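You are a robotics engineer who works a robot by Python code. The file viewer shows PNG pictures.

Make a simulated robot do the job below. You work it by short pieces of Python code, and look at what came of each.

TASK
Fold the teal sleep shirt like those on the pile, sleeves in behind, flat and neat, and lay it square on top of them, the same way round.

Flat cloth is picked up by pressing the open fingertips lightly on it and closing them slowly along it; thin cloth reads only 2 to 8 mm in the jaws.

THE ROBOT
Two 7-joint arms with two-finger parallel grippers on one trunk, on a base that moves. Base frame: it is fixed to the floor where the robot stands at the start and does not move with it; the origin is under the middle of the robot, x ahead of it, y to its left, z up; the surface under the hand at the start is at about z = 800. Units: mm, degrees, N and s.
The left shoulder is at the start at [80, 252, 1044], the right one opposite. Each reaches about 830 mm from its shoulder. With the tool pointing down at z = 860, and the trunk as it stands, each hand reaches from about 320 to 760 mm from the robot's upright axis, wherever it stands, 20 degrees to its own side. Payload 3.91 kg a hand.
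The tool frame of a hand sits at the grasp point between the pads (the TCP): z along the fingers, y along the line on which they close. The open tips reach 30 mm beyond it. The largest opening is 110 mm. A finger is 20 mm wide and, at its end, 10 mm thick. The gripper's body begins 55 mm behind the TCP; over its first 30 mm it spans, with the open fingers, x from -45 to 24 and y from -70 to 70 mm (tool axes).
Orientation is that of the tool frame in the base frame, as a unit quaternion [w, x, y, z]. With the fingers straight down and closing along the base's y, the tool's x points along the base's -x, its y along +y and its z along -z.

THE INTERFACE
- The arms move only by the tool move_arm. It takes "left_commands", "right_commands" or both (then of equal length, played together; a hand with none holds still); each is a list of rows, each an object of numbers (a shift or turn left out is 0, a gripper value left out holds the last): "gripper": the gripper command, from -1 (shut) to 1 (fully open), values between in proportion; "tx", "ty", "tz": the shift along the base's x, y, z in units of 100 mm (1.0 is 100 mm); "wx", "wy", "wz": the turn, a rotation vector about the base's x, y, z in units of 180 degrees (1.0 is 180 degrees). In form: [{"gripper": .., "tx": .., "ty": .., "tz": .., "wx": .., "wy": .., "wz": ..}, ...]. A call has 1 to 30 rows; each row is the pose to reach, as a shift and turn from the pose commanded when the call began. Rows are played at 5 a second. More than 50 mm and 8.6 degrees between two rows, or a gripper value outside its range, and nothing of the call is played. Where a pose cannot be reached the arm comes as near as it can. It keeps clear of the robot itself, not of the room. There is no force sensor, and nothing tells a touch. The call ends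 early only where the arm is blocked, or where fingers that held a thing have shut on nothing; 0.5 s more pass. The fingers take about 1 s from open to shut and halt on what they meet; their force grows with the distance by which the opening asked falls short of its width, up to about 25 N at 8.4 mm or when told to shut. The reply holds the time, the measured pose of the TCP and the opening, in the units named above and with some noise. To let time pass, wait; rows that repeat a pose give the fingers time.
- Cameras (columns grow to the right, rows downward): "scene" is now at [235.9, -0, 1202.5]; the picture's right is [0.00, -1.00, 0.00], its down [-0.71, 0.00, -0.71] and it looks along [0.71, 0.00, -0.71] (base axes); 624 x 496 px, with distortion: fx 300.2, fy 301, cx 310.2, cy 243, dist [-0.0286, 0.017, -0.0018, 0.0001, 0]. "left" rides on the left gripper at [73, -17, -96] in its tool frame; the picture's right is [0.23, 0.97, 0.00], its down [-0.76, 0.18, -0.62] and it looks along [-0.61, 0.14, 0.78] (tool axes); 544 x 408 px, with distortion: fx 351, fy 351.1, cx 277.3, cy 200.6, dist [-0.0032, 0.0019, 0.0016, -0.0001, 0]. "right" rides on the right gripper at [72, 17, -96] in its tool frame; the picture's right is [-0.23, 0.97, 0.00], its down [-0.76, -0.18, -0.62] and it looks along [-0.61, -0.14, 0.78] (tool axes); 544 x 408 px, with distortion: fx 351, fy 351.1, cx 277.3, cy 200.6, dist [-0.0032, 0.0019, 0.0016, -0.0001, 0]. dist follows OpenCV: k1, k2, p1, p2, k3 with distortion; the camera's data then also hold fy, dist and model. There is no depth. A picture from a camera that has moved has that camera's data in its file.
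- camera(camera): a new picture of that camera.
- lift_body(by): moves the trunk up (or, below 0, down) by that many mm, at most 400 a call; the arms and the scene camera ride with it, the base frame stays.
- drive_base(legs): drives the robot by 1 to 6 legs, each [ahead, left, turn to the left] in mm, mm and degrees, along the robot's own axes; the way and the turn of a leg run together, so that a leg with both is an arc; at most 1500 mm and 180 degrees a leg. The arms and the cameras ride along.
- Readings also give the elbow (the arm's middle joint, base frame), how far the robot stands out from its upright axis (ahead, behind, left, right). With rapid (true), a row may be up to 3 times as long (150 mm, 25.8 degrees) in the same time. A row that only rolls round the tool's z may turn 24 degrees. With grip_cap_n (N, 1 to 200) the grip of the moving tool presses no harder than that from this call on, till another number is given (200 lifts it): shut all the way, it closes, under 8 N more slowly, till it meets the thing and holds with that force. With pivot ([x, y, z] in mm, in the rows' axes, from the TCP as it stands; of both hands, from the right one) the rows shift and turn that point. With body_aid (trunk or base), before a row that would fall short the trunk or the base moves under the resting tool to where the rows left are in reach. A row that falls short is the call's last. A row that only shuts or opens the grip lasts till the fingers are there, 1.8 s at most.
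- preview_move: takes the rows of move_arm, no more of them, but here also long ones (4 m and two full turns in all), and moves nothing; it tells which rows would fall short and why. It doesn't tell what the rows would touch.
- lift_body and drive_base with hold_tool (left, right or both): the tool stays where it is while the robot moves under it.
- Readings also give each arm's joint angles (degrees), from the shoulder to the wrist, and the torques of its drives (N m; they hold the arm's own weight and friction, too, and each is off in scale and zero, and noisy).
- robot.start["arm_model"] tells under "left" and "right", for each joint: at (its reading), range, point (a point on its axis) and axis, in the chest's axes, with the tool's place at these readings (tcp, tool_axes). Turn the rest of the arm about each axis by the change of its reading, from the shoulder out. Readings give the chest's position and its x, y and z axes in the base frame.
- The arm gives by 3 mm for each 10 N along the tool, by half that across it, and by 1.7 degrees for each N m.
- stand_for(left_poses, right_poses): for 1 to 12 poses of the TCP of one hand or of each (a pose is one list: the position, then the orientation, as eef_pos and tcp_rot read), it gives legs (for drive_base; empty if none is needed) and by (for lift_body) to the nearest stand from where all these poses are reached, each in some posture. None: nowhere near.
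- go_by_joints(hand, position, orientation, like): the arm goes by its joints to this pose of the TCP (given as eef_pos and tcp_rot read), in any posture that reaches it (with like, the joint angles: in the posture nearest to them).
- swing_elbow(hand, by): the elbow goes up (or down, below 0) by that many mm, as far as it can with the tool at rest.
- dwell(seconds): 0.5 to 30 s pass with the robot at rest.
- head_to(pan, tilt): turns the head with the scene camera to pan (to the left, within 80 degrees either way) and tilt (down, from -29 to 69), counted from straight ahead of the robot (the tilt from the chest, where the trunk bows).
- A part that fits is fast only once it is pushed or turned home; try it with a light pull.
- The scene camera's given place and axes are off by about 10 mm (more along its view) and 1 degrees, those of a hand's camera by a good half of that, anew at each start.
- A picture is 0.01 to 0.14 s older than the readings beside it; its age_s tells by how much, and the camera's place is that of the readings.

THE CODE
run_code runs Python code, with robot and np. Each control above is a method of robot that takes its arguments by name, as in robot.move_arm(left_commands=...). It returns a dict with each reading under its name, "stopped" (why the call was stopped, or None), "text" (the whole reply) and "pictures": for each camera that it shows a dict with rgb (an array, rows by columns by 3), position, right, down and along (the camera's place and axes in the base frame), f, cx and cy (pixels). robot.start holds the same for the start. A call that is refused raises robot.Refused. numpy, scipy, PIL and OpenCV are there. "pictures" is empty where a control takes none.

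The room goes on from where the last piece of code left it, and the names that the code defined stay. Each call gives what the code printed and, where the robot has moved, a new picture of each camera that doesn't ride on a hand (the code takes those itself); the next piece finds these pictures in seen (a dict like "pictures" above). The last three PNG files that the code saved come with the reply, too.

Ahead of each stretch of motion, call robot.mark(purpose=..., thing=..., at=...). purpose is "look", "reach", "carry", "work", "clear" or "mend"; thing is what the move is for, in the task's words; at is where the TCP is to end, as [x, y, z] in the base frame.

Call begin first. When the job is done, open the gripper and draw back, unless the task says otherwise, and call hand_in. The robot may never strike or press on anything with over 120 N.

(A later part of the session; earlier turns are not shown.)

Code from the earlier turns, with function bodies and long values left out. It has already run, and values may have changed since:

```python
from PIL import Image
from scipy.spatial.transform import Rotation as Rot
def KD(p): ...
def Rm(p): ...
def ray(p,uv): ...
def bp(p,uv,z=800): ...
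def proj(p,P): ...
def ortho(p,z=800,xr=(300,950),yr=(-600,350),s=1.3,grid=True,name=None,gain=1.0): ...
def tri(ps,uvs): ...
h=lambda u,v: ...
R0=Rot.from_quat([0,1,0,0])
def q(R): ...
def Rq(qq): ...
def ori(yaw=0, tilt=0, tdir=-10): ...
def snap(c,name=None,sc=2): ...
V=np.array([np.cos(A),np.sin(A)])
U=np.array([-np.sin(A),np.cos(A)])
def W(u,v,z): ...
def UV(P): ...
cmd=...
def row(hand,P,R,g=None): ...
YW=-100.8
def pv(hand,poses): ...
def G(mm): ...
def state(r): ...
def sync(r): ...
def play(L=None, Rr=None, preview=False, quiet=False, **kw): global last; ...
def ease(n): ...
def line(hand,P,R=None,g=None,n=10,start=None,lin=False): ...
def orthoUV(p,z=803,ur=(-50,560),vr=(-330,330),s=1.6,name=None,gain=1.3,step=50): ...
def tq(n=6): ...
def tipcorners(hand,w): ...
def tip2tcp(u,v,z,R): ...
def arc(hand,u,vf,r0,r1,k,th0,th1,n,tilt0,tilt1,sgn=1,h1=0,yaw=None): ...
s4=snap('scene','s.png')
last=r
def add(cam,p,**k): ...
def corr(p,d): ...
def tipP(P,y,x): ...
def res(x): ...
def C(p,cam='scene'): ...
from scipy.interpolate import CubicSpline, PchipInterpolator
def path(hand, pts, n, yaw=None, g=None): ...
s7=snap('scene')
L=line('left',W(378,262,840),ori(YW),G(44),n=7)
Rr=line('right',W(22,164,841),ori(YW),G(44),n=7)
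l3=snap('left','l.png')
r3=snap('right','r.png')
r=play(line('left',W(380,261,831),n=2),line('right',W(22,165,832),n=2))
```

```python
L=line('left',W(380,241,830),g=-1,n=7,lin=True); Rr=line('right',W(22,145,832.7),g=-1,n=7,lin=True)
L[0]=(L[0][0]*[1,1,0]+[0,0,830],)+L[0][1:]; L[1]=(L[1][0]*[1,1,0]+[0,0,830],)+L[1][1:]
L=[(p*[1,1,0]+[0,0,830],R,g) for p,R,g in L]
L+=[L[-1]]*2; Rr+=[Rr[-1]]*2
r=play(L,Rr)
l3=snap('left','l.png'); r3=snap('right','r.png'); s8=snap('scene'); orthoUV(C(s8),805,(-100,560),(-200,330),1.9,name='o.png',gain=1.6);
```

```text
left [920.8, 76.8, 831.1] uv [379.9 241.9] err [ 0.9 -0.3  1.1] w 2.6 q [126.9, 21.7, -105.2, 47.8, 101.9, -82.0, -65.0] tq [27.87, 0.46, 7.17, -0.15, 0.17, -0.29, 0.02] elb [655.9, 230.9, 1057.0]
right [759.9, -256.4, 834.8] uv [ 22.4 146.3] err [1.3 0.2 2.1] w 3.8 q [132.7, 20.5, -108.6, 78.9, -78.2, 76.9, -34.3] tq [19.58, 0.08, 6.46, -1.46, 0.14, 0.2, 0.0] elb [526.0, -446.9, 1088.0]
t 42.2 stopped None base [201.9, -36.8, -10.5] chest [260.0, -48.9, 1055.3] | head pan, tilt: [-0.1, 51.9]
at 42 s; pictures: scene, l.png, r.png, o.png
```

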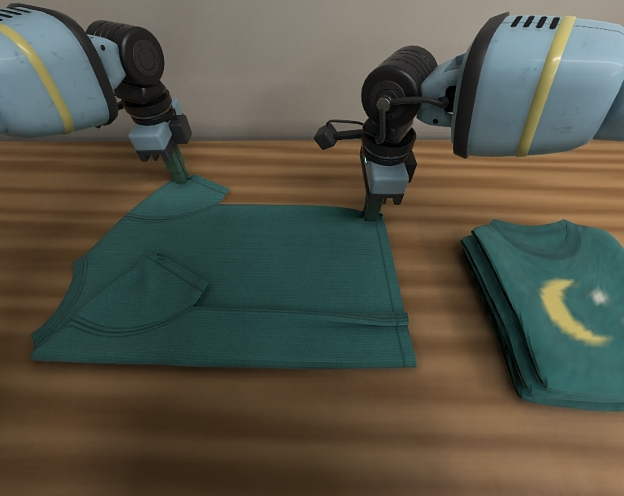

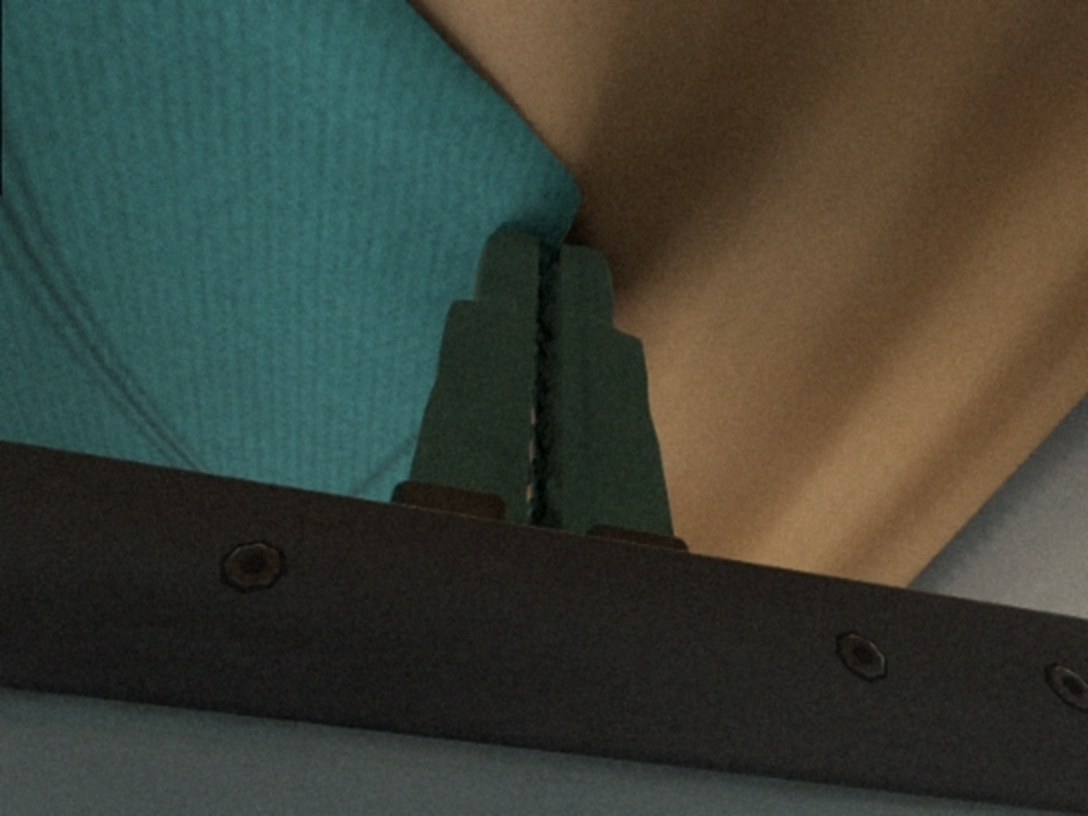

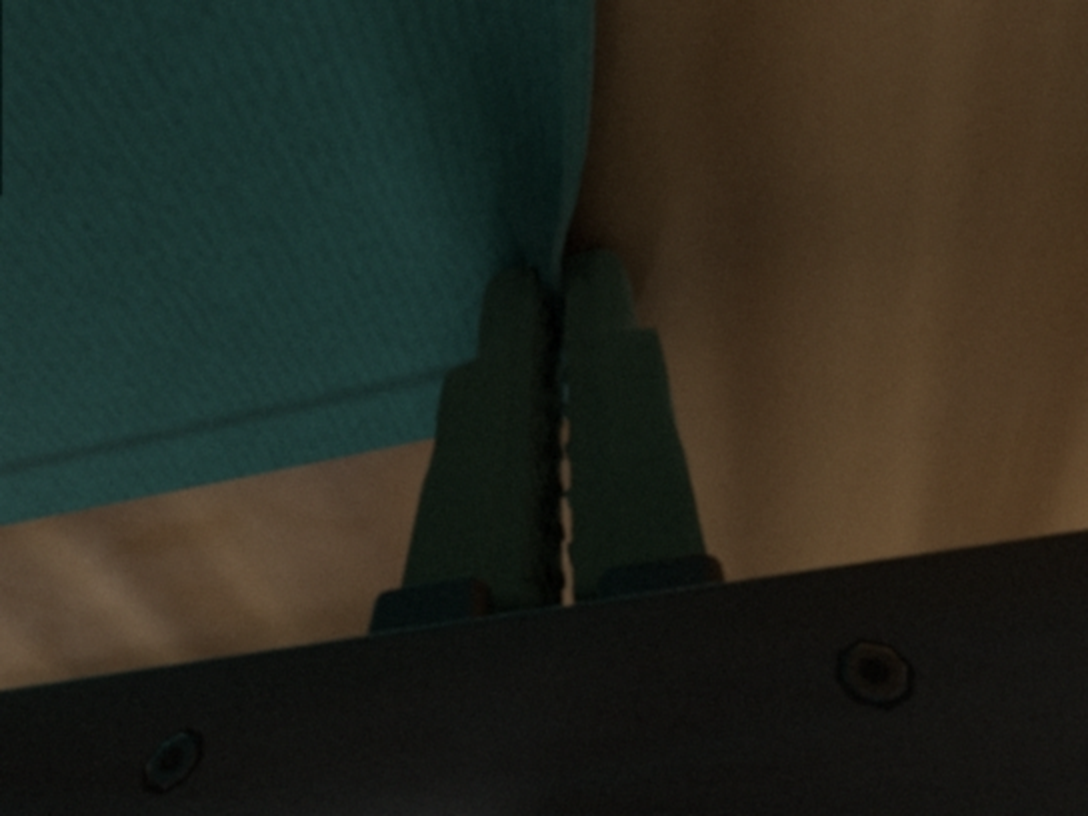

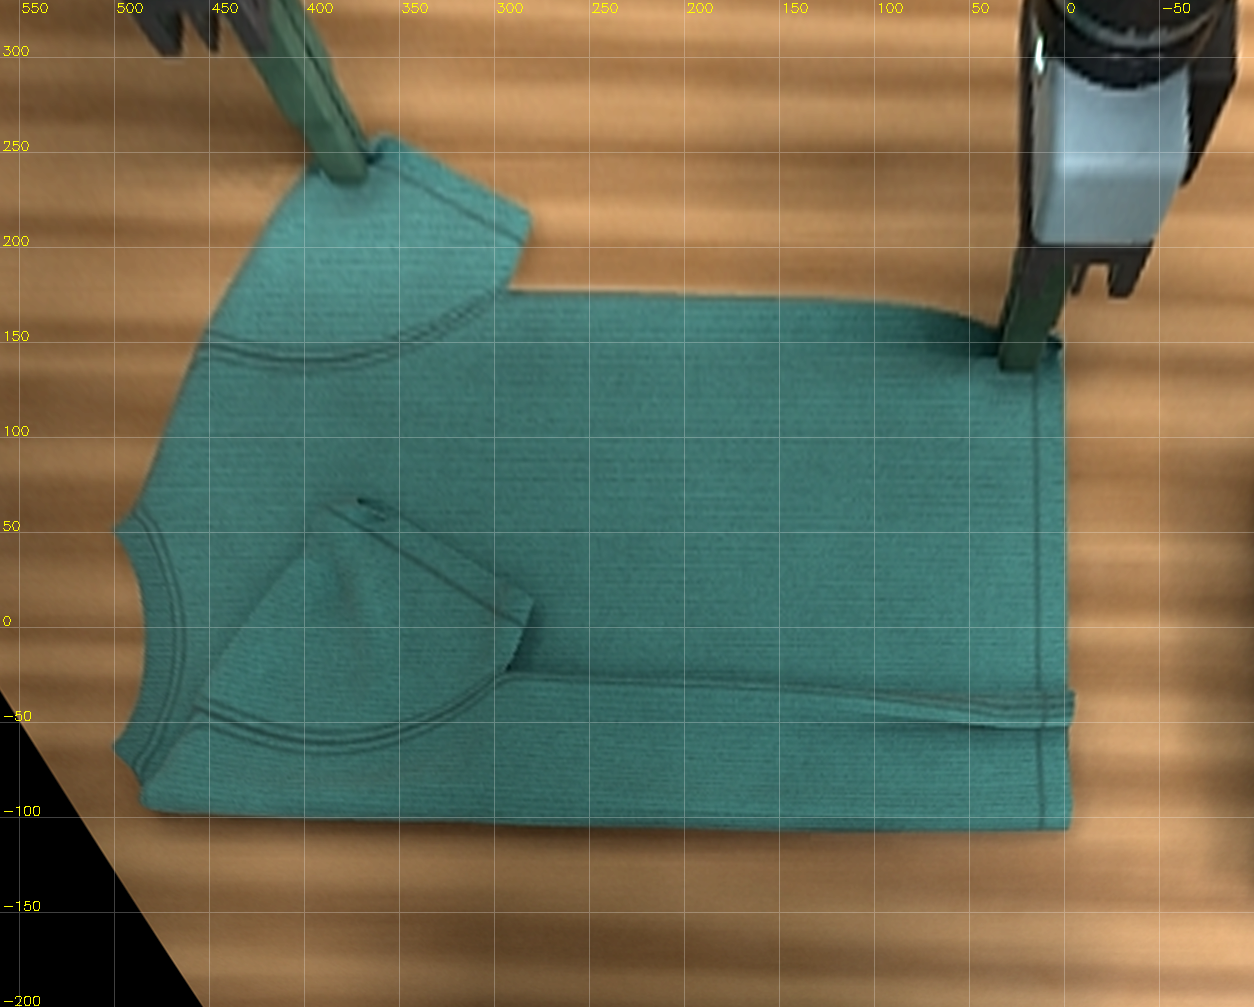

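```python
ZT={'left':801.3,'right':804.3}
robot.mark(purpose='work',thing='fold the far side and sleeve of the teal sleep shirt in',at=W(380,-49,847).tolist())
L=path('left',[(380,241,0,0),(380,226,48,0),(380,190,95,0),(380,145,126,3),(380,98,136,8),(380,57,118,16),(380,14,82,26),(380,-17,47,33),(380,-32,22,35)],24)
Rr=path('right',[(22,145,0,0),(22,139,20,0),(22,126,39,0),(22,109,52,3),(22,92,57,10),(22,76,52,18),(22,60,41,27),(22,48,28,33),(22,42,16,35)],24)
play(L,Rr,preview=True)
r=play(L,Rr)
s8=snap('scene','s.png'); orthoUV(C(s8),808,(-100,560),(-200,230),1.9,name='o.png',gain=1.6);
```

```text
left hand would fall short: row 19, 20, 21, 22, 23, 24 (row 19: joint 4 at its end (1 is at the shoulder); short by 15.0 mm and 2.0 degrees; the last pose is in reach with the trunk moved by 100.0 mm; with body_aid the robot looks for a place from which the rows are in reach)
!! time: 46.6
left_eef_pos: [667.2, 125.3, 891.7]
left_tcp_rot: [0.198, 0.744, 0.617, 0.163]
left_gripper_width: 2.6
left_joint angles: [143.6, 64.1, -108.9, 143.8, 65.0, -77.6, -6.7]
left_joint torques: [14.52, -3.67, 9.94, 0.17, -0.32, 0.05, 0.01]
left_elbow: [537.8, 446.9, 1094.0]
left hand out of reach, approached as far as the arm can: row 19 (row 19: joint 4 at its end (1 is at the shoulder); short by 15.0 mm and 2.0 degrees)
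right_eef_pos: [650.4, -235.7, 860.9]
right_tcp_rot: [0.213, 0.742, 0.612, 0.175]
right_gripper_width: 3.5
right_joint angles: [144.4, 30.0, -116.3, 128.5, -118.3, 72.5, 15.5]
right_joint torques: [16.21, 0.51, 7.0, -1.37, -0.68, 0.26, 0.1]
right_elbow: [485.1, -493.1, 1139.9]
left joints allow a turn about the tool's z of: [170.0, -180.0]
right joints allow a turn about the tool's z of: [190.0, -200.0]
trunk travel left (down, up): [-306.0, 208.0]
robot x, y, heading: [201.9, -36.8, -10.5]
stands out: [500.0, 320.0, 610.0, 460.0]
chest position: [260.5, -49.0, 1054.7]
chest axes: [[0.8209, -0.1555, -0.5495], [0.1861, 0.9825, 0.0], [0.5399, -0.1023, 0.8355]]
head pan, tilt: [-0.1, 51.9]
left [667.2, 125.3, 891.7] uv [380.  -16.3] err [32.3 -6.2 43.8] w 2.6 q [143.6, 64.1, -108.9, 143.8, 65.0, -77.6, -6.7] tq [14.52, -3.67, 9.94, 0.17, -0.32, 0.05, 0.01] elb [537.8, 446.9, 1094.0]
right [650.4, -235.7, 860.9] uv [22.2 34.9] err [ 9.9 -1.7 16. ] w 3.5 q [144.4, 30.0, -116.3, 128.5, -118.3, 72.5, 15.5] tq [16.21, 0.51, 7.0, -1.37, -0.68, 0.26, 0.1] elb [485.1, -493.1, 1139.9]
t 46.6 stopped None base [201.9, -36.8, -10.5] chest [260.5, -49.0, 1054.7] | head pan, tilt: [-0.1, 51.9]
at 47 s; pictures: scene, s.png, o.png
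```

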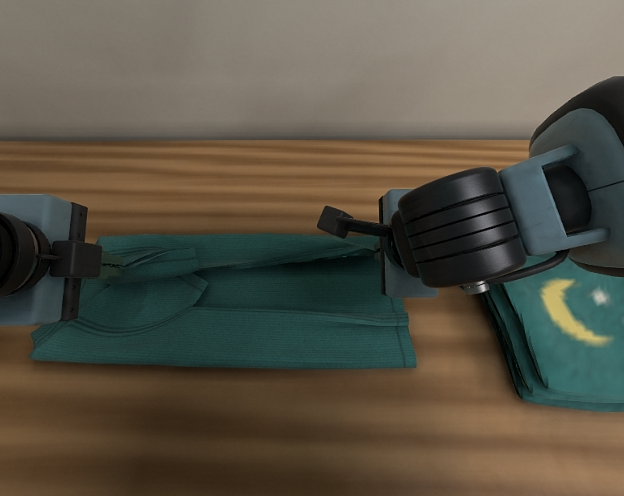

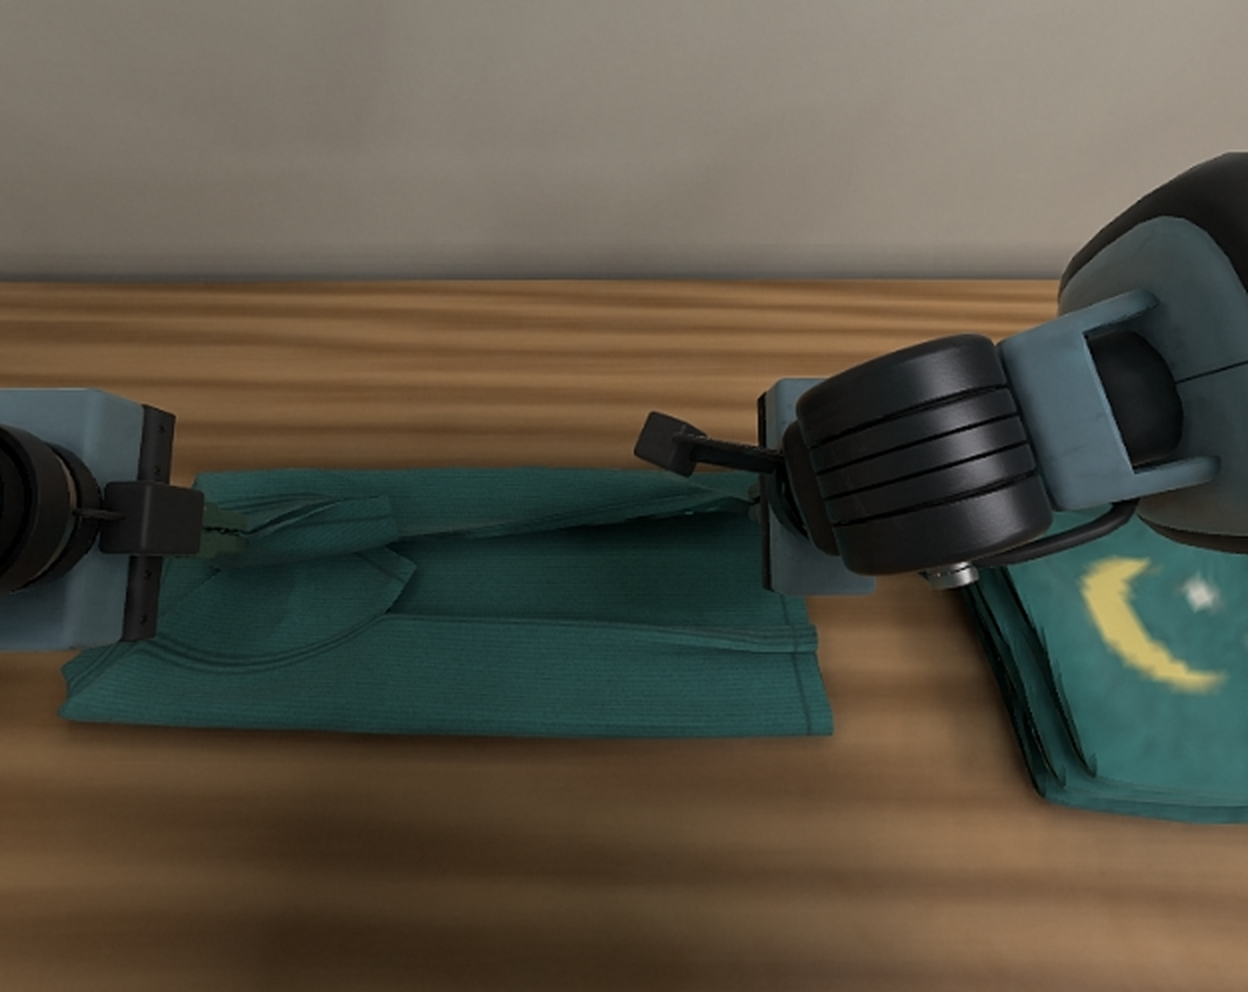

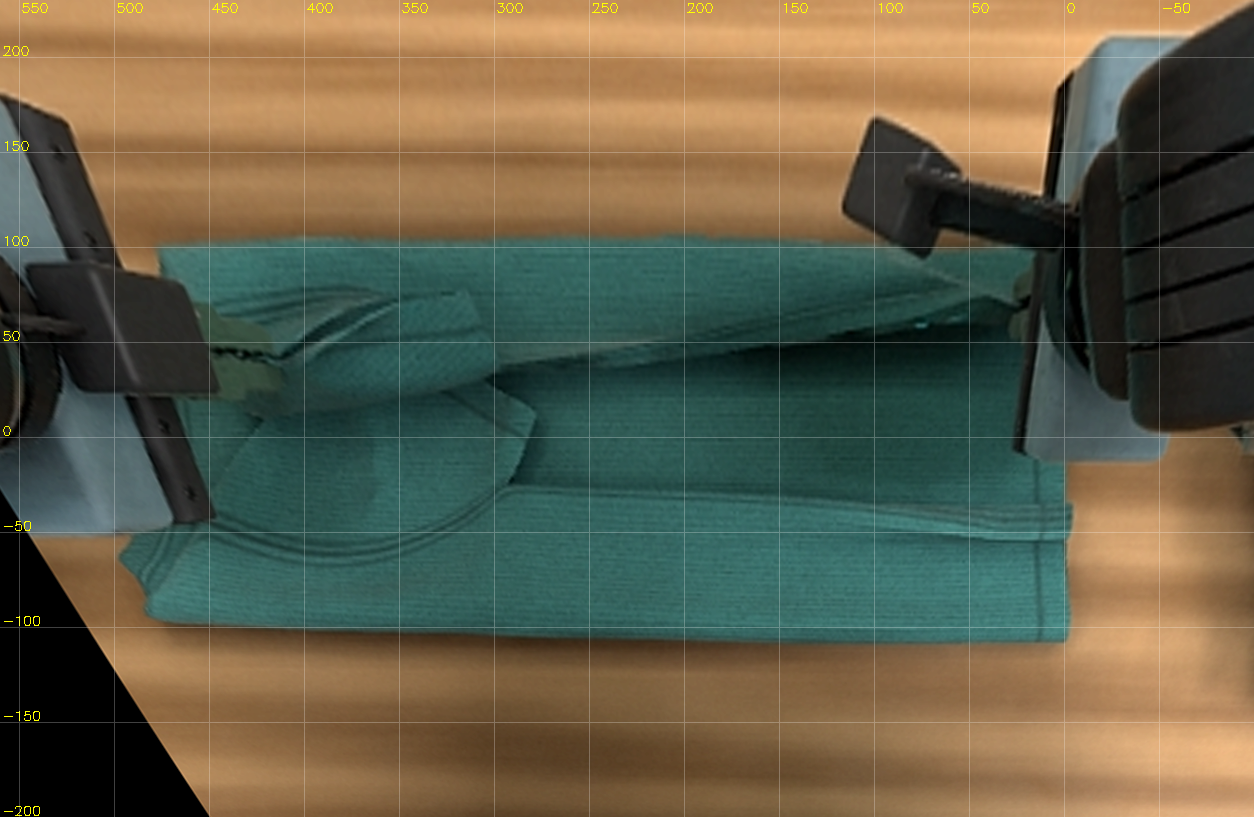

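```python
r=robot.drive_base(legs=[[-75,-60,0]],hold_tool='both'); sync(r); grip={'left':-1,'right':-1}; state(r); print(UV(r['robot x, y, heading'][:2]))
def tipnow(hand):
    P,R=cmd[hand]; T=P+R.apply([0,0,30]); z=R.apply([0,0,1]); 
    return (*UV(T),T[2]-ZT[hand],np.degrees(np.arctan2(z[:2]@V,-z[2])))
print(tipnow('left'),tipnow('right'))
L=path('left',[tipnow('left'),(380,-19,44,33),(380,-34,22,35)],6)
Rr=path('right',[tipnow('right'),(22,44,24,34),(22,38,16,35)],6)
play(L,Rr,preview=True)
```

```text
left [667.5, 125.8, 891.6] uv [380.5 -16.1] err [0. 0. 0.] w 2.6 q [141.5, 68.4, -108.4, 127.8, 68.0, -70.3, -26.0] tq [17.24, -3.23, 11.26, 0.5, -0.3, 0.19, 0.03] elb [436.0, 417.9, 1082.1]
right [651.5, -234.7, 861.0] uv [23.4 35.7] err [0. 0. 0.] w 3.5 q [141.1, 18.4, -114.1, 107.3, -112.8, 68.1, 6.6] tq [19.7, 0.69, 7.66, -1.96, -0.59, 0.15, 0.1] elb [438.0, -479.9, 1132.1]
t 49.1 stopped None base [116.6, -81.0, -11.0] chest [175.9, -93.2, 1055.2] | head pan, tilt: [-0.1, 51.9]
[  74.16012938 -518.47992749]
(np.float64(380.5563658751505), np.float64(-1.2626457534383995), np.float64(64.21939554653204), np.float64(29.616350029431153)) (np.float64(23.27096360807734), np.float64(51.54559286804775), np.float64(31.197966474361237), np.float64(31.77992303049614))
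every row is in reach
at 49 s; pictures: scene
```

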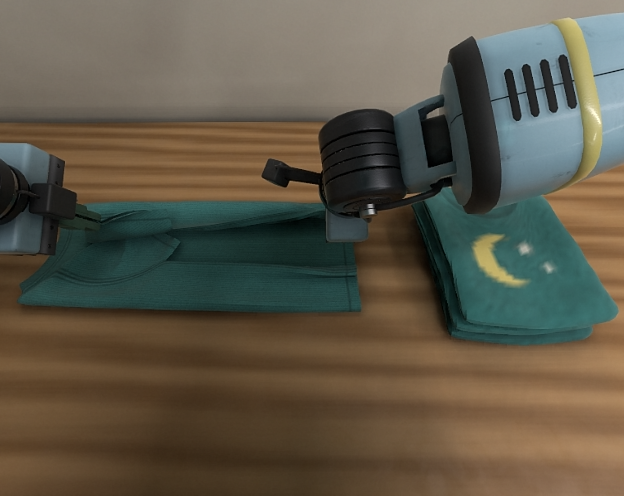

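```python
r=play(L,Rr)
s8=snap('scene','s.png'); orthoUV(C(s8),810,(-100,560),(-200,230),1.9,name='o.png',gain=1.6)
l3=snap('left'); r3=snap('right')
Image.fromarray(np.clip(np.hstack([l3['rgb'],r3['rgb']])*1.7,0,255).astype(np.uint8)).resize((1632,612),Image.LANCZOS).save('r.png')
```

```text
left [632.5, 131.4, 848.1] uv [379.5 -51.5] err [-0.4 -0.5  0.2] w 2.6 q [134.7, 73.8, -111.4, 137.3, 50.9, -67.1, -16.9] tq [14.43, -2.73, 10.09, 1.36, -0.31, 0.02, -0.05] elb [414.9, 435.0, 1057.2]
right [636.4, -233.7, 845.3] uv [21.6 20.7] err [-0.1 -0.4  0.4] w 3.5 q [139.7, 18.6, -115.8, 112.0, -120.2, 69.3, 13.2] tq [18.39, 0.31, 7.82, -1.81, -0.51, 0.26, 0.09] elb [438.9, -481.9, 1124.0]
t 51.3 stopped None base [116.5, -81.1, -11.0] chest [175.6, -93.7, 1055.4] | head pan, tilt: [-0.1, 51.9]
at 51 s; pictures: scene, s.png, o.png, r.png
```

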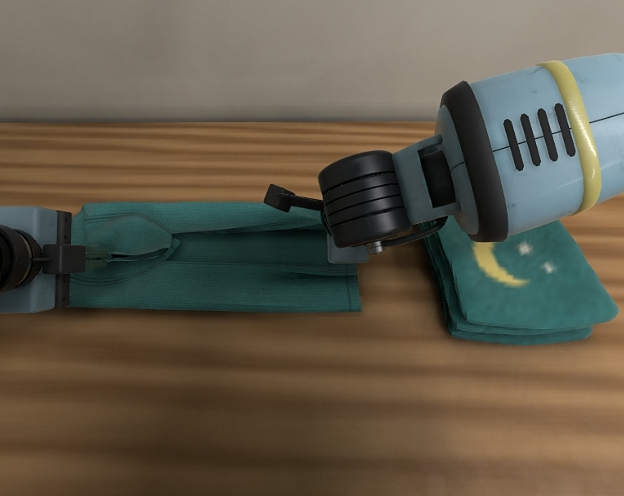

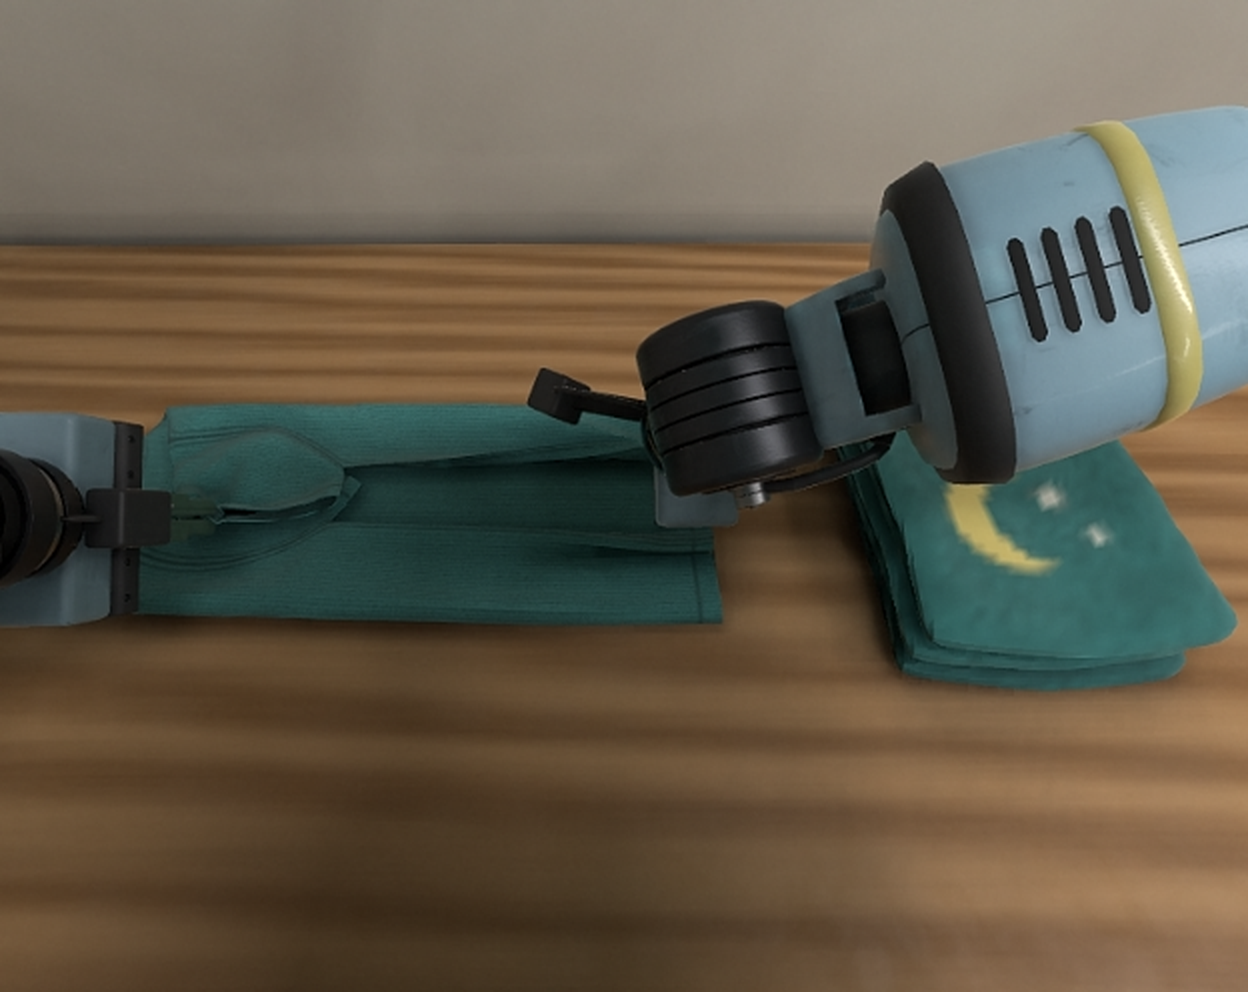

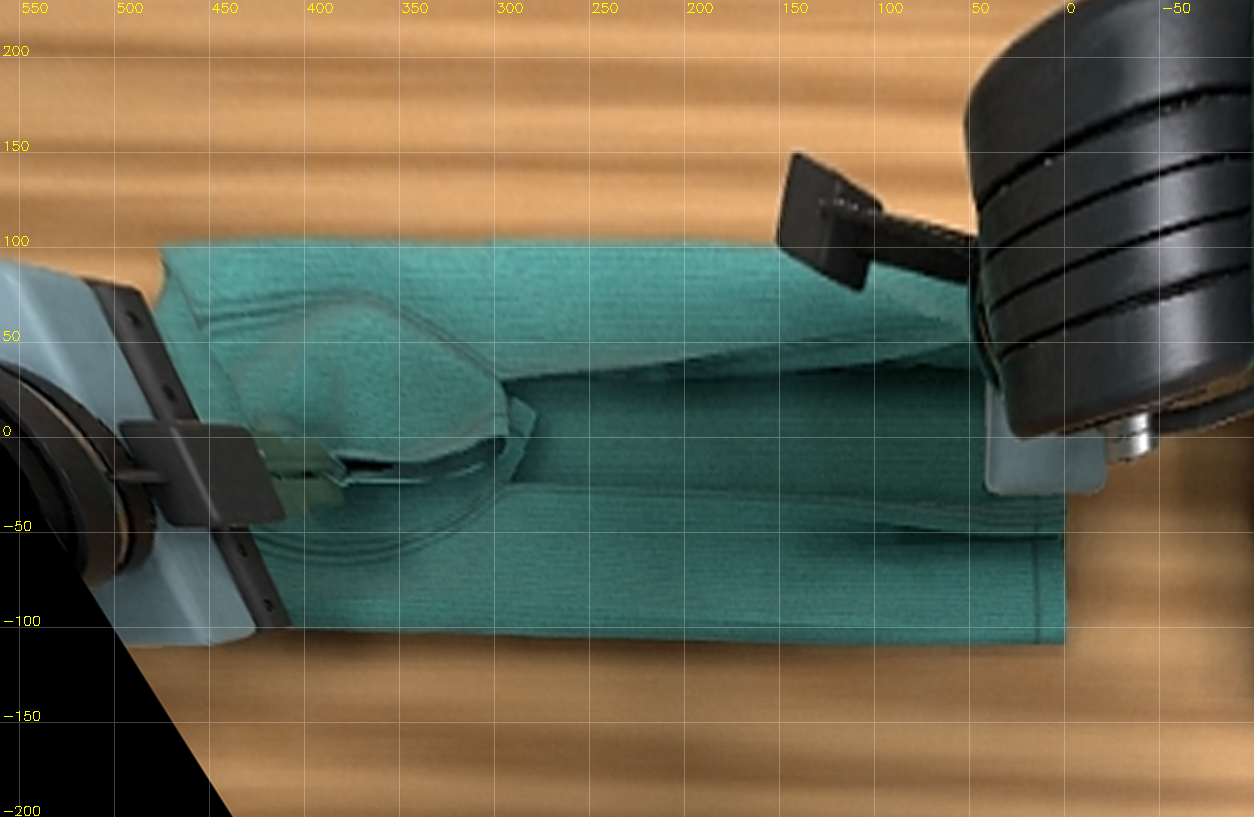

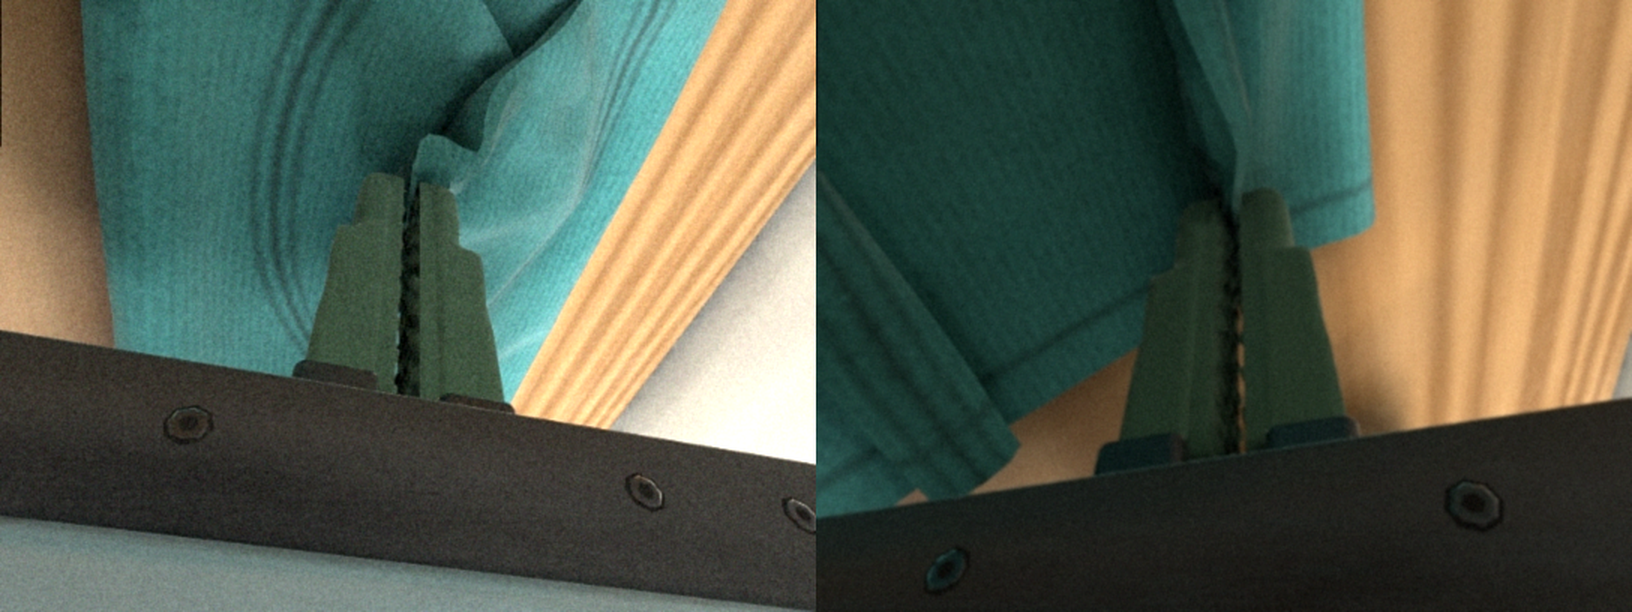

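```python
def okpv(L,Rr):
    a={}
    if L: a['left_commands']=[row('left',*x) for x in L]
    if Rr: a['right_commands']=[row('right',*x) for x in Rr]
    t=robot.preview_move(**a)['text']; print(t); return 'short' not in t and 'every row' in t
L=path('left',[(380,-34,22,35,0),(380,-43,22,35,0),(380,-47,25,35,20),(378,-68,29,31,24),(372,-88,48,18,30)],11)
Rr=path('right',[(22,38,16,35,0),(22,32,16,35,0),(22,28,19,35,20),(22,4,23,32,24),(22,-20,48,18,30)],11)
okpv(L,Rr)
Y2=-190.8
okpv([L[-1],(W(200,40,910),ori(-150),None),(W(10,72,880),ori(Y2),None),(W(10,72,833),ori(Y2),None)],[Rr[-1],(W(10,-70,900),ori(-150),None),(W(10,-82,880),ori(Y2),None),(W(10,-82,833),ori(Y2),None)])
```

```text
every row is in reach
every row is in reach
at 51 s; pictures: scene
```

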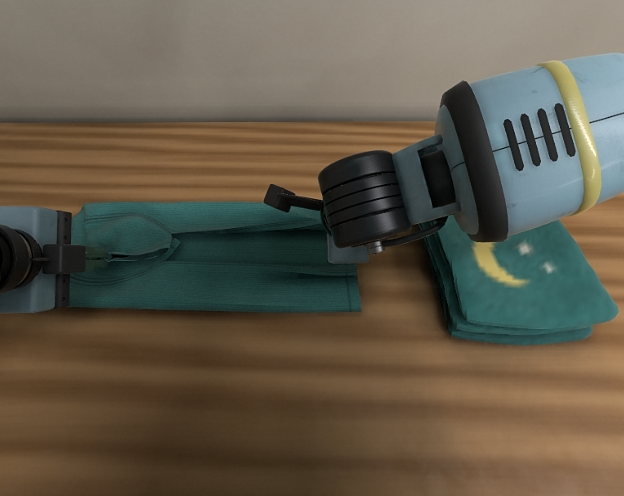

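```python
robot.mark(purpose='clear',thing='far side of the teal sleep shirt',at=W(372,-97,878).tolist())
r=play(L,Rr)
s9=snap('scene','s.png'); orthoUV(C(s9),810,(-100,560),(-200,230),1.9,name='o.png',gain=1.6)
l3=snap('left'); r3=snap('right')
Image.fromarray(np.clip(np.hstack([l3['rgb'],r3['rgb']])*1.7,0,255).astype(np.uint8)).resize((1632,612),Image.LANCZOS).save('r.png')
for sp in (154,140,125,110,80):
    print(sp,end=' '); okpv([(W(200,40,910),ori(-150),None),(W(10,72,880),ori(Y2),None)],[(W(10,-70,900),ori(-150),None),(W(10,72-sp,880),ori(Y2),None)])
```

```text
left [586.2, 132.8, 878.5] uv [372.2 -97.3] err [0.  0.2 0.7] w 31.0 q [140.7, 72.7, -106.1, 137.3, 77.4, -78.8, -24.2] tq [13.19, -3.02, 9.8, 0.93, -0.34, 0.05, 0.06] elb [416.9, 431.9, 1074.9]
right [586.6, -223.9, 881.4] uv [ 21.9 -30. ] err [-0.8  0.   0.6] w 31.0 q [143.3, 21.2, -108.8, 112.6, -95.4, 72.3, 2.0] tq [17.85, 0.77, 7.35, -1.8, -0.42, -0.02, 0.1] elb [426.8, -493.1, 1145.1]
t 54.1 stopped None base [116.4, -81.1, -11.0] chest [175.4, -93.7, 1055.8] | head pan, tilt: [-0.1, 51.9]
154 every row is in reach
140 every row is in reach
125 every row is in reach
110 every row is in reach
80 left hand would fall short: row 2 (row 2: the arm would meet the other arm; short by 23.0 mm and 5.0 degrees; another posture of the arm reaches the last pose; with body_aid the robot looks for a place from which the rows are in reach)
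at 54 s; pictures: scene, s.png, o.png, r.png
```

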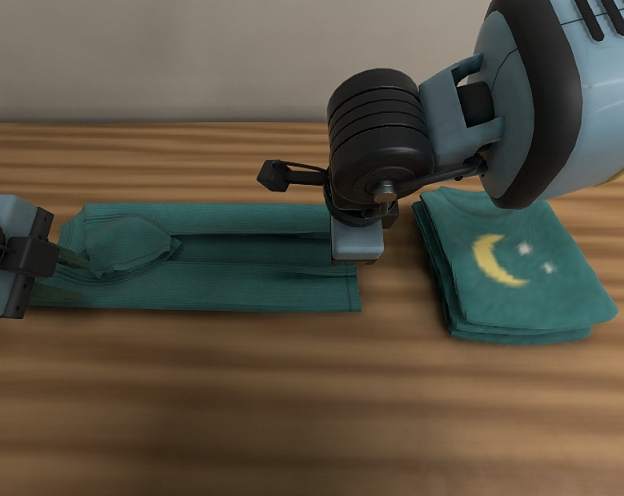

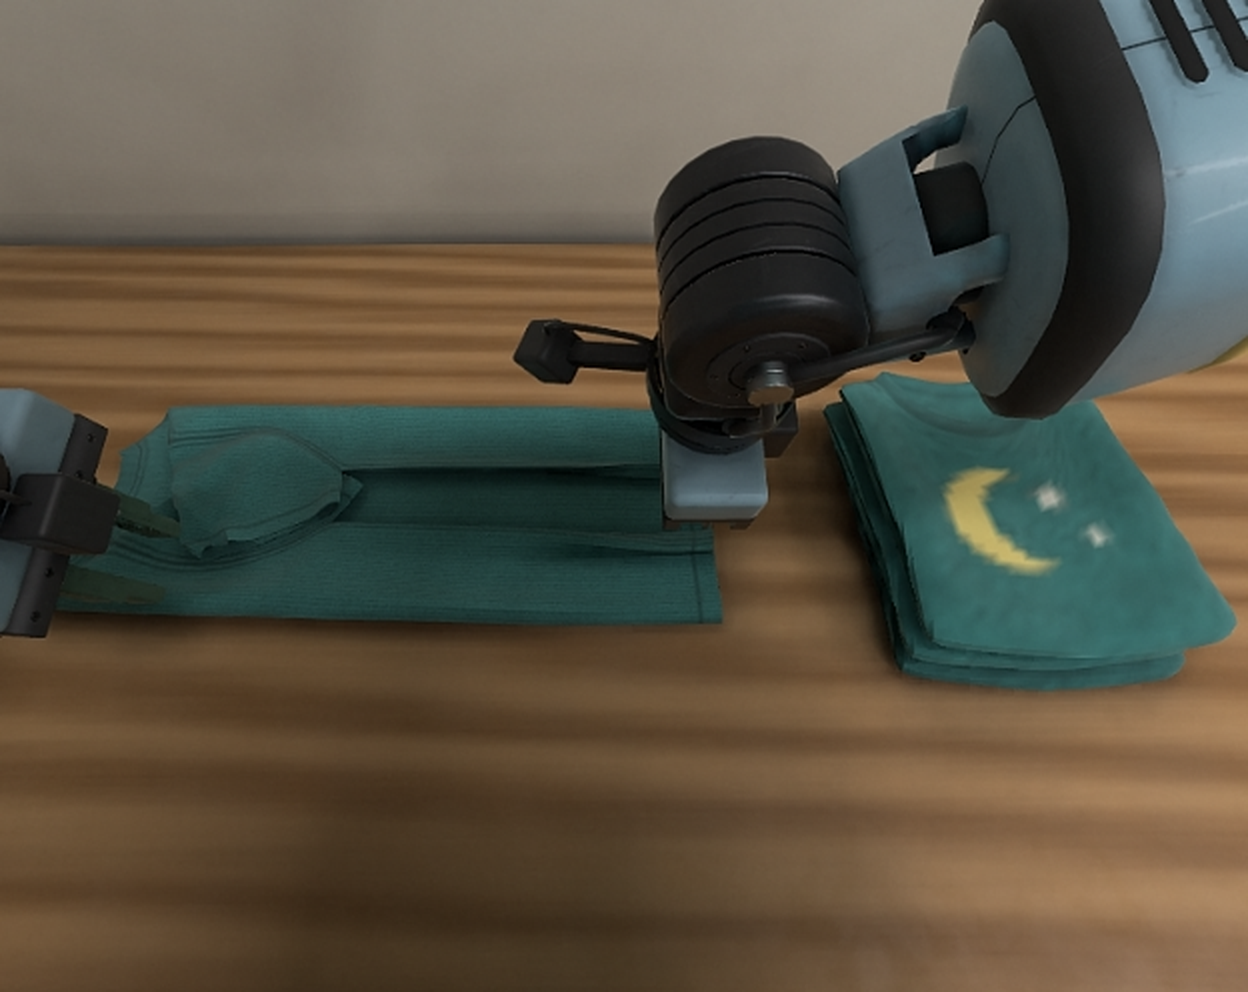

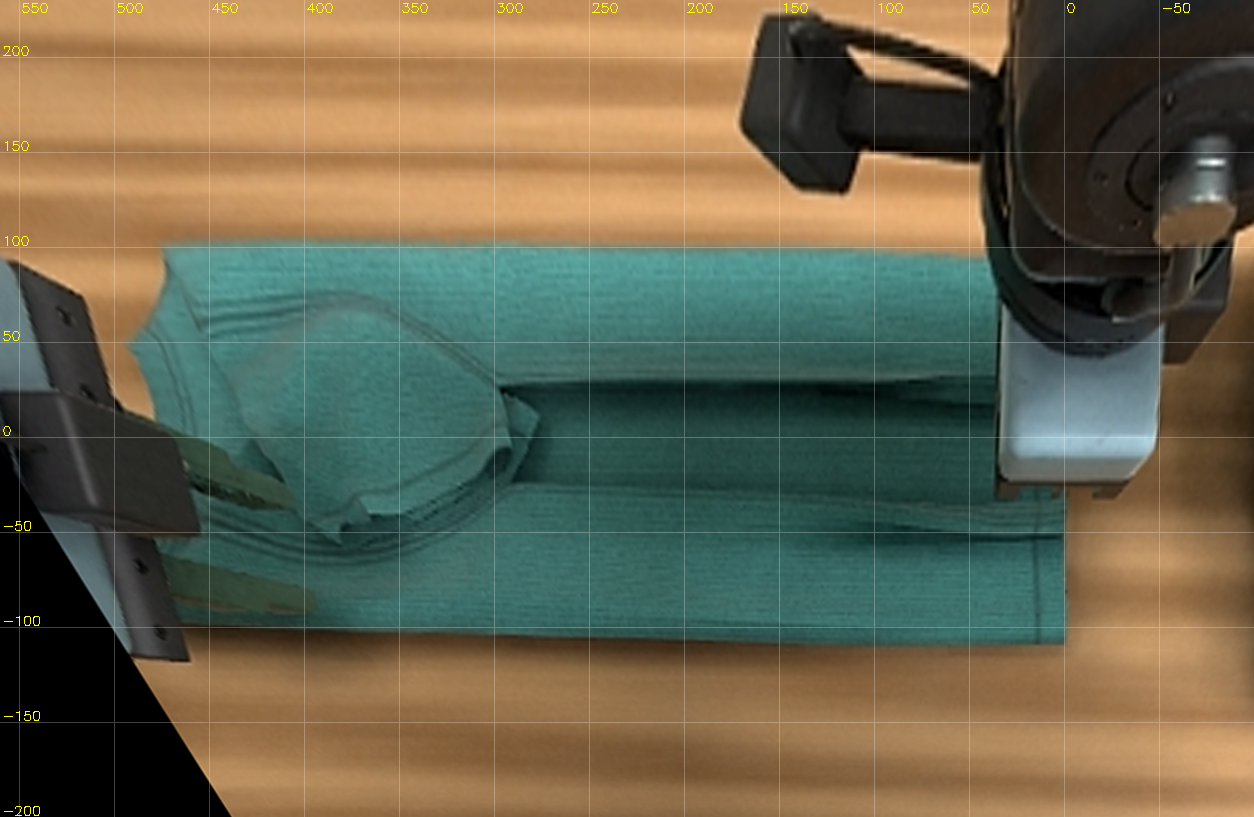

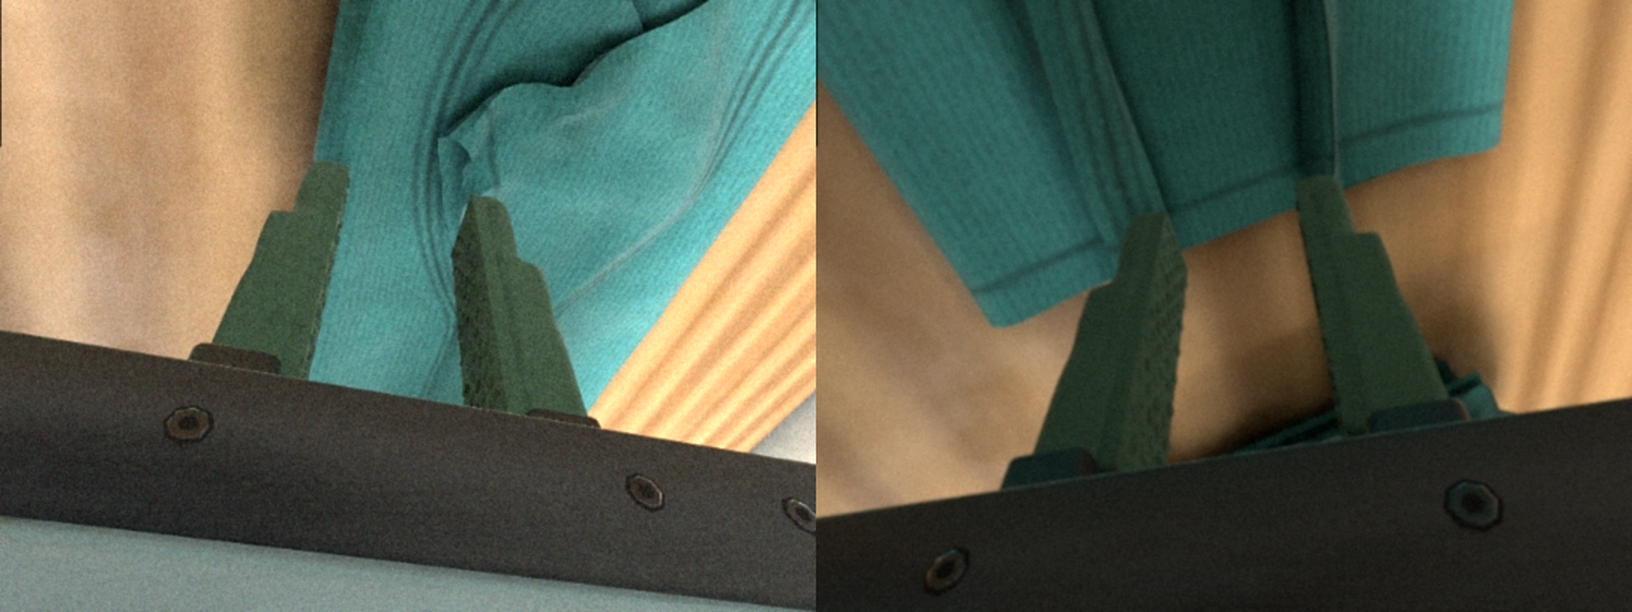

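```python
def ori2(yaw,tu=0,tv=0):
    U3=np.r_[U,0];V3=np.r_[V,0]
    # fingers point toward +u by tu, toward +v by tv
    return Rot.from_rotvec(V3*np.radians(tu))*Rot.from_rotvec(-U3*np.radians(tv))*Rot.from_euler('z',yaw,degrees=True)*R0
print(ori2(Y2,10,0).apply([0,0,1])[:2]@U, ori2(Y2,0,10).apply([0,0,1])[:2]@V)
def path2(hand,pts,n,lin=False):
    # pts: (u,v,h,yaw,tu,tv[,opening])
    pts=np.array(pts,float); f=PchipInterpolator(np.linspace(0,1,len(pts)),pts); out=[]
    for t in (np.arange(1,n+1)/n if lin else ease(n)):
        x=f(min(t,1)); R=ori2(*x[3:6])
        out.append((tip2tcp(x[0],x[1],ZT[hand]+x[2],R),R,None if len(x)<7 else float(np.clip(G(x[6]),-1,1))))
    return out
L=path2('left',[(372,-88,48,YW,0,18,30),(265,-15,65,-130,0,10,38),(130,65,60,-160,3,2,46),(9,73,28,Y2,6,-3,46)],16)
Rr=path2('right',[(22,-20,48,YW,0,18,30),(15,-55,55,-130,2,12,38),(10,-80,48,-160,4,6,46),(9,-85,28,Y2,6,3,46)],16)
if okpv(L,Rr):
    robot.mark(purpose='reach',thing='hem corners of the teal sleep shirt',at=W(6,74,833).tolist())
    r=play(L,Rr)
    s10=snap('scene','s.png'); l3=snap('left','l.png'); r3=snap('right','r.png')
```

```text
0.1736481776669304 0.1736481776669304
left hand would fall short: row 16 (row 16: the arm would meet the robot's body; short by 7.0 mm and 2.0 degrees; no clear posture reaches the last pose from here; it does with the base 0.0 mm ahead and -100.0 to the left; it does with the tool turned by [-12.0, -8.0, -1.0] degrees about the base axes; with body_aid the robot looks for a place from which the rows are in reach)
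at 54 s; pictures: scene
```

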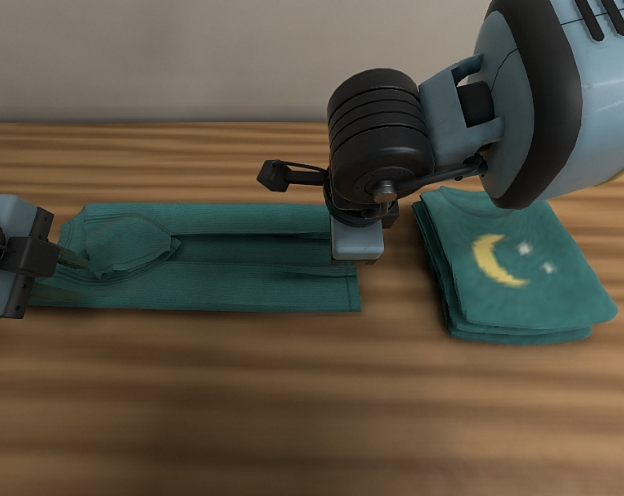

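```python
def P2(hand,u,v,hh,yaw,tu,tv,du=0,dv=0,dz=0):
    R=ori2(yaw,tu,tv); return (tip2tcp(u-du,v-dv,ZT[hand]+hh-dz,R),R,None)
ub,vb=UV(last['robot x, y, heading'][:2])
preL=[P2('left',200,60,65,-150,0,0)]; preR=[P2('right',20,-80,55,-150,0,0)]
for UB in (50,30,10):
    print('start',UB,end=' '); okpv(preL+[P2('left',9,73,0,Y2,6,-3,UB-ub)],preR+[P2('right',9,-85,0,Y2,6,3,UB-ub)])
preL+= [P2('left',80,73,60,Y2,0,0)]; preR+=[P2('right',80,-85,60,Y2,0,0)]
for UB in (380,420,460):
  for tu in (-20,-30):
    print('end',UB,tu,end=' '); okpv(preL+[P2('left',455,73,25,Y2,tu,-3,UB-ub)],preR+[P2('right',455,-85,25,Y2,tu,3,UB-ub)])
for d in (-60,0,60,120):
    print('apex',d,end=' '); okpv(preL+[P2('left',ub+d,73,200,Y2,0,-3)],preR+[P2('right',ub+d,-85,200,Y2,0,3)])
```

```text
start 50 every row is in reach
start 30 every row is in reach
start 10 every row is in reach
end 380 -20 every row is in reach
end 380 -30 right hand would fall short: row 3 (row 3: the arm would meet the robot's body; short by 12.0 mm and 4.0 degrees; no clear posture reaches the last pose from here; it does with the base 71.0 mm ahead and 71.0 to the left; it does with the tool turned by [15.0, -2.0, 1.0] degrees about the base axes; with body_aid the robot looks for a place from which the rows are in reach)
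end 420 -20 every row is in reach
end 420 -30 every row is in reach
end 460 -20 every row is in reach
end 460 -30 every row is in reach
apex -60 left hand would fall short: row 3 (row 3: the arm would meet the robot's body; short by 29.0 mm and 1.0 degrees; the last pose is in reach with the trunk moved by 100.0 mm; with body_aid the robot looks for a place from which the rows are in reach)
apex 0 every row is in reach
apex 60 every row is in reach
apex 120 every row is in reach
at 54 s; pictures: scene
```

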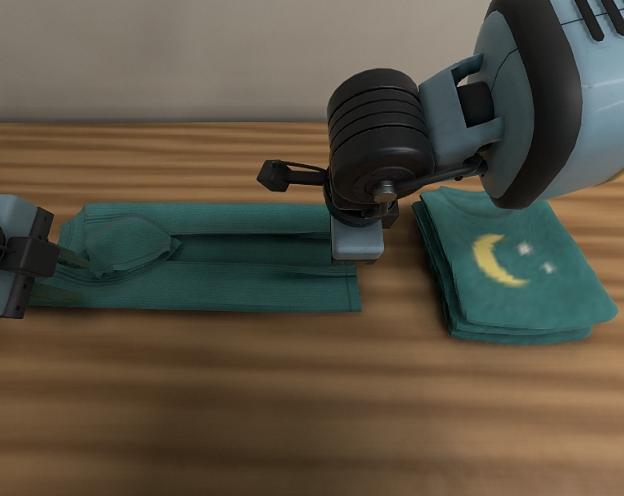

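```python
robot.mark(purpose='reach',thing='hem corners of the teal sleep shirt',at=W(6,74,833).tolist())
r=robot.drive_base(legs=[[0,-32,0]]); sync(r); last=r; print(UV(r['robot x, y, heading'][:2]),r['robot x, y, heading'])
a,b=tipnow('left'),tipnow('right')
L=path2('left',[(a[0],a[1],a[2],YW,0,18,30),(245,-15,65,-130,0,10,38),(120,65,60,-160,3,2,46),(9,73,28,Y2,6,-3,46)],16)
Rr=path2('right',[(b[0],b[1],b[2],YW,0,18,30),(-3,-55,55,-130,2,12,38),(4,-80,48,-160,4,6,46),(9,-85,28,Y2,6,3,46)],16)
if okpv(L,Rr):
    r=play(L,Rr)
    s10=snap('scene','s.png'); l3=snap('left','l.png'); r3=snap('right','r.png')
```

```text
[  42.33050729 -525.23530741] [104.0, -111.0, -10.8]
every row is in reach
left [686.4, -259.4, 858.4] uv [ 5.7 74.7] err [ 0.1 -0.2 -0.7] w 46.1 q [127.3, -8.1, -98.8, 47.0, 98.6, -92.8, -125.4] tq [30.05, 1.6, 8.08, 0.41, 0.03, -0.1, 0.11] elb [538.1, -14.9, 1064.1]
right [528.2, -228.3, 861.9] uv [  6.6 -86.6] err [ 0.1  0.7 -0.2] w 46.1 q [139.3, 22.5, -106.4, 114.6, -83.4, 68.9, 90.2] tq [18.21, 0.14, 7.78, -1.51, -0.23, -0.15, 0.06] elb [423.0, -531.0, 1126.1]
t 59.0 stopped None base [104.0, -111.1, -10.8] chest [169.8, -124.1, 1056.5] | head pan, tilt: [-0.1, 51.9]
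at 59 s; pictures: scene, s.png, l.png, r.png
```

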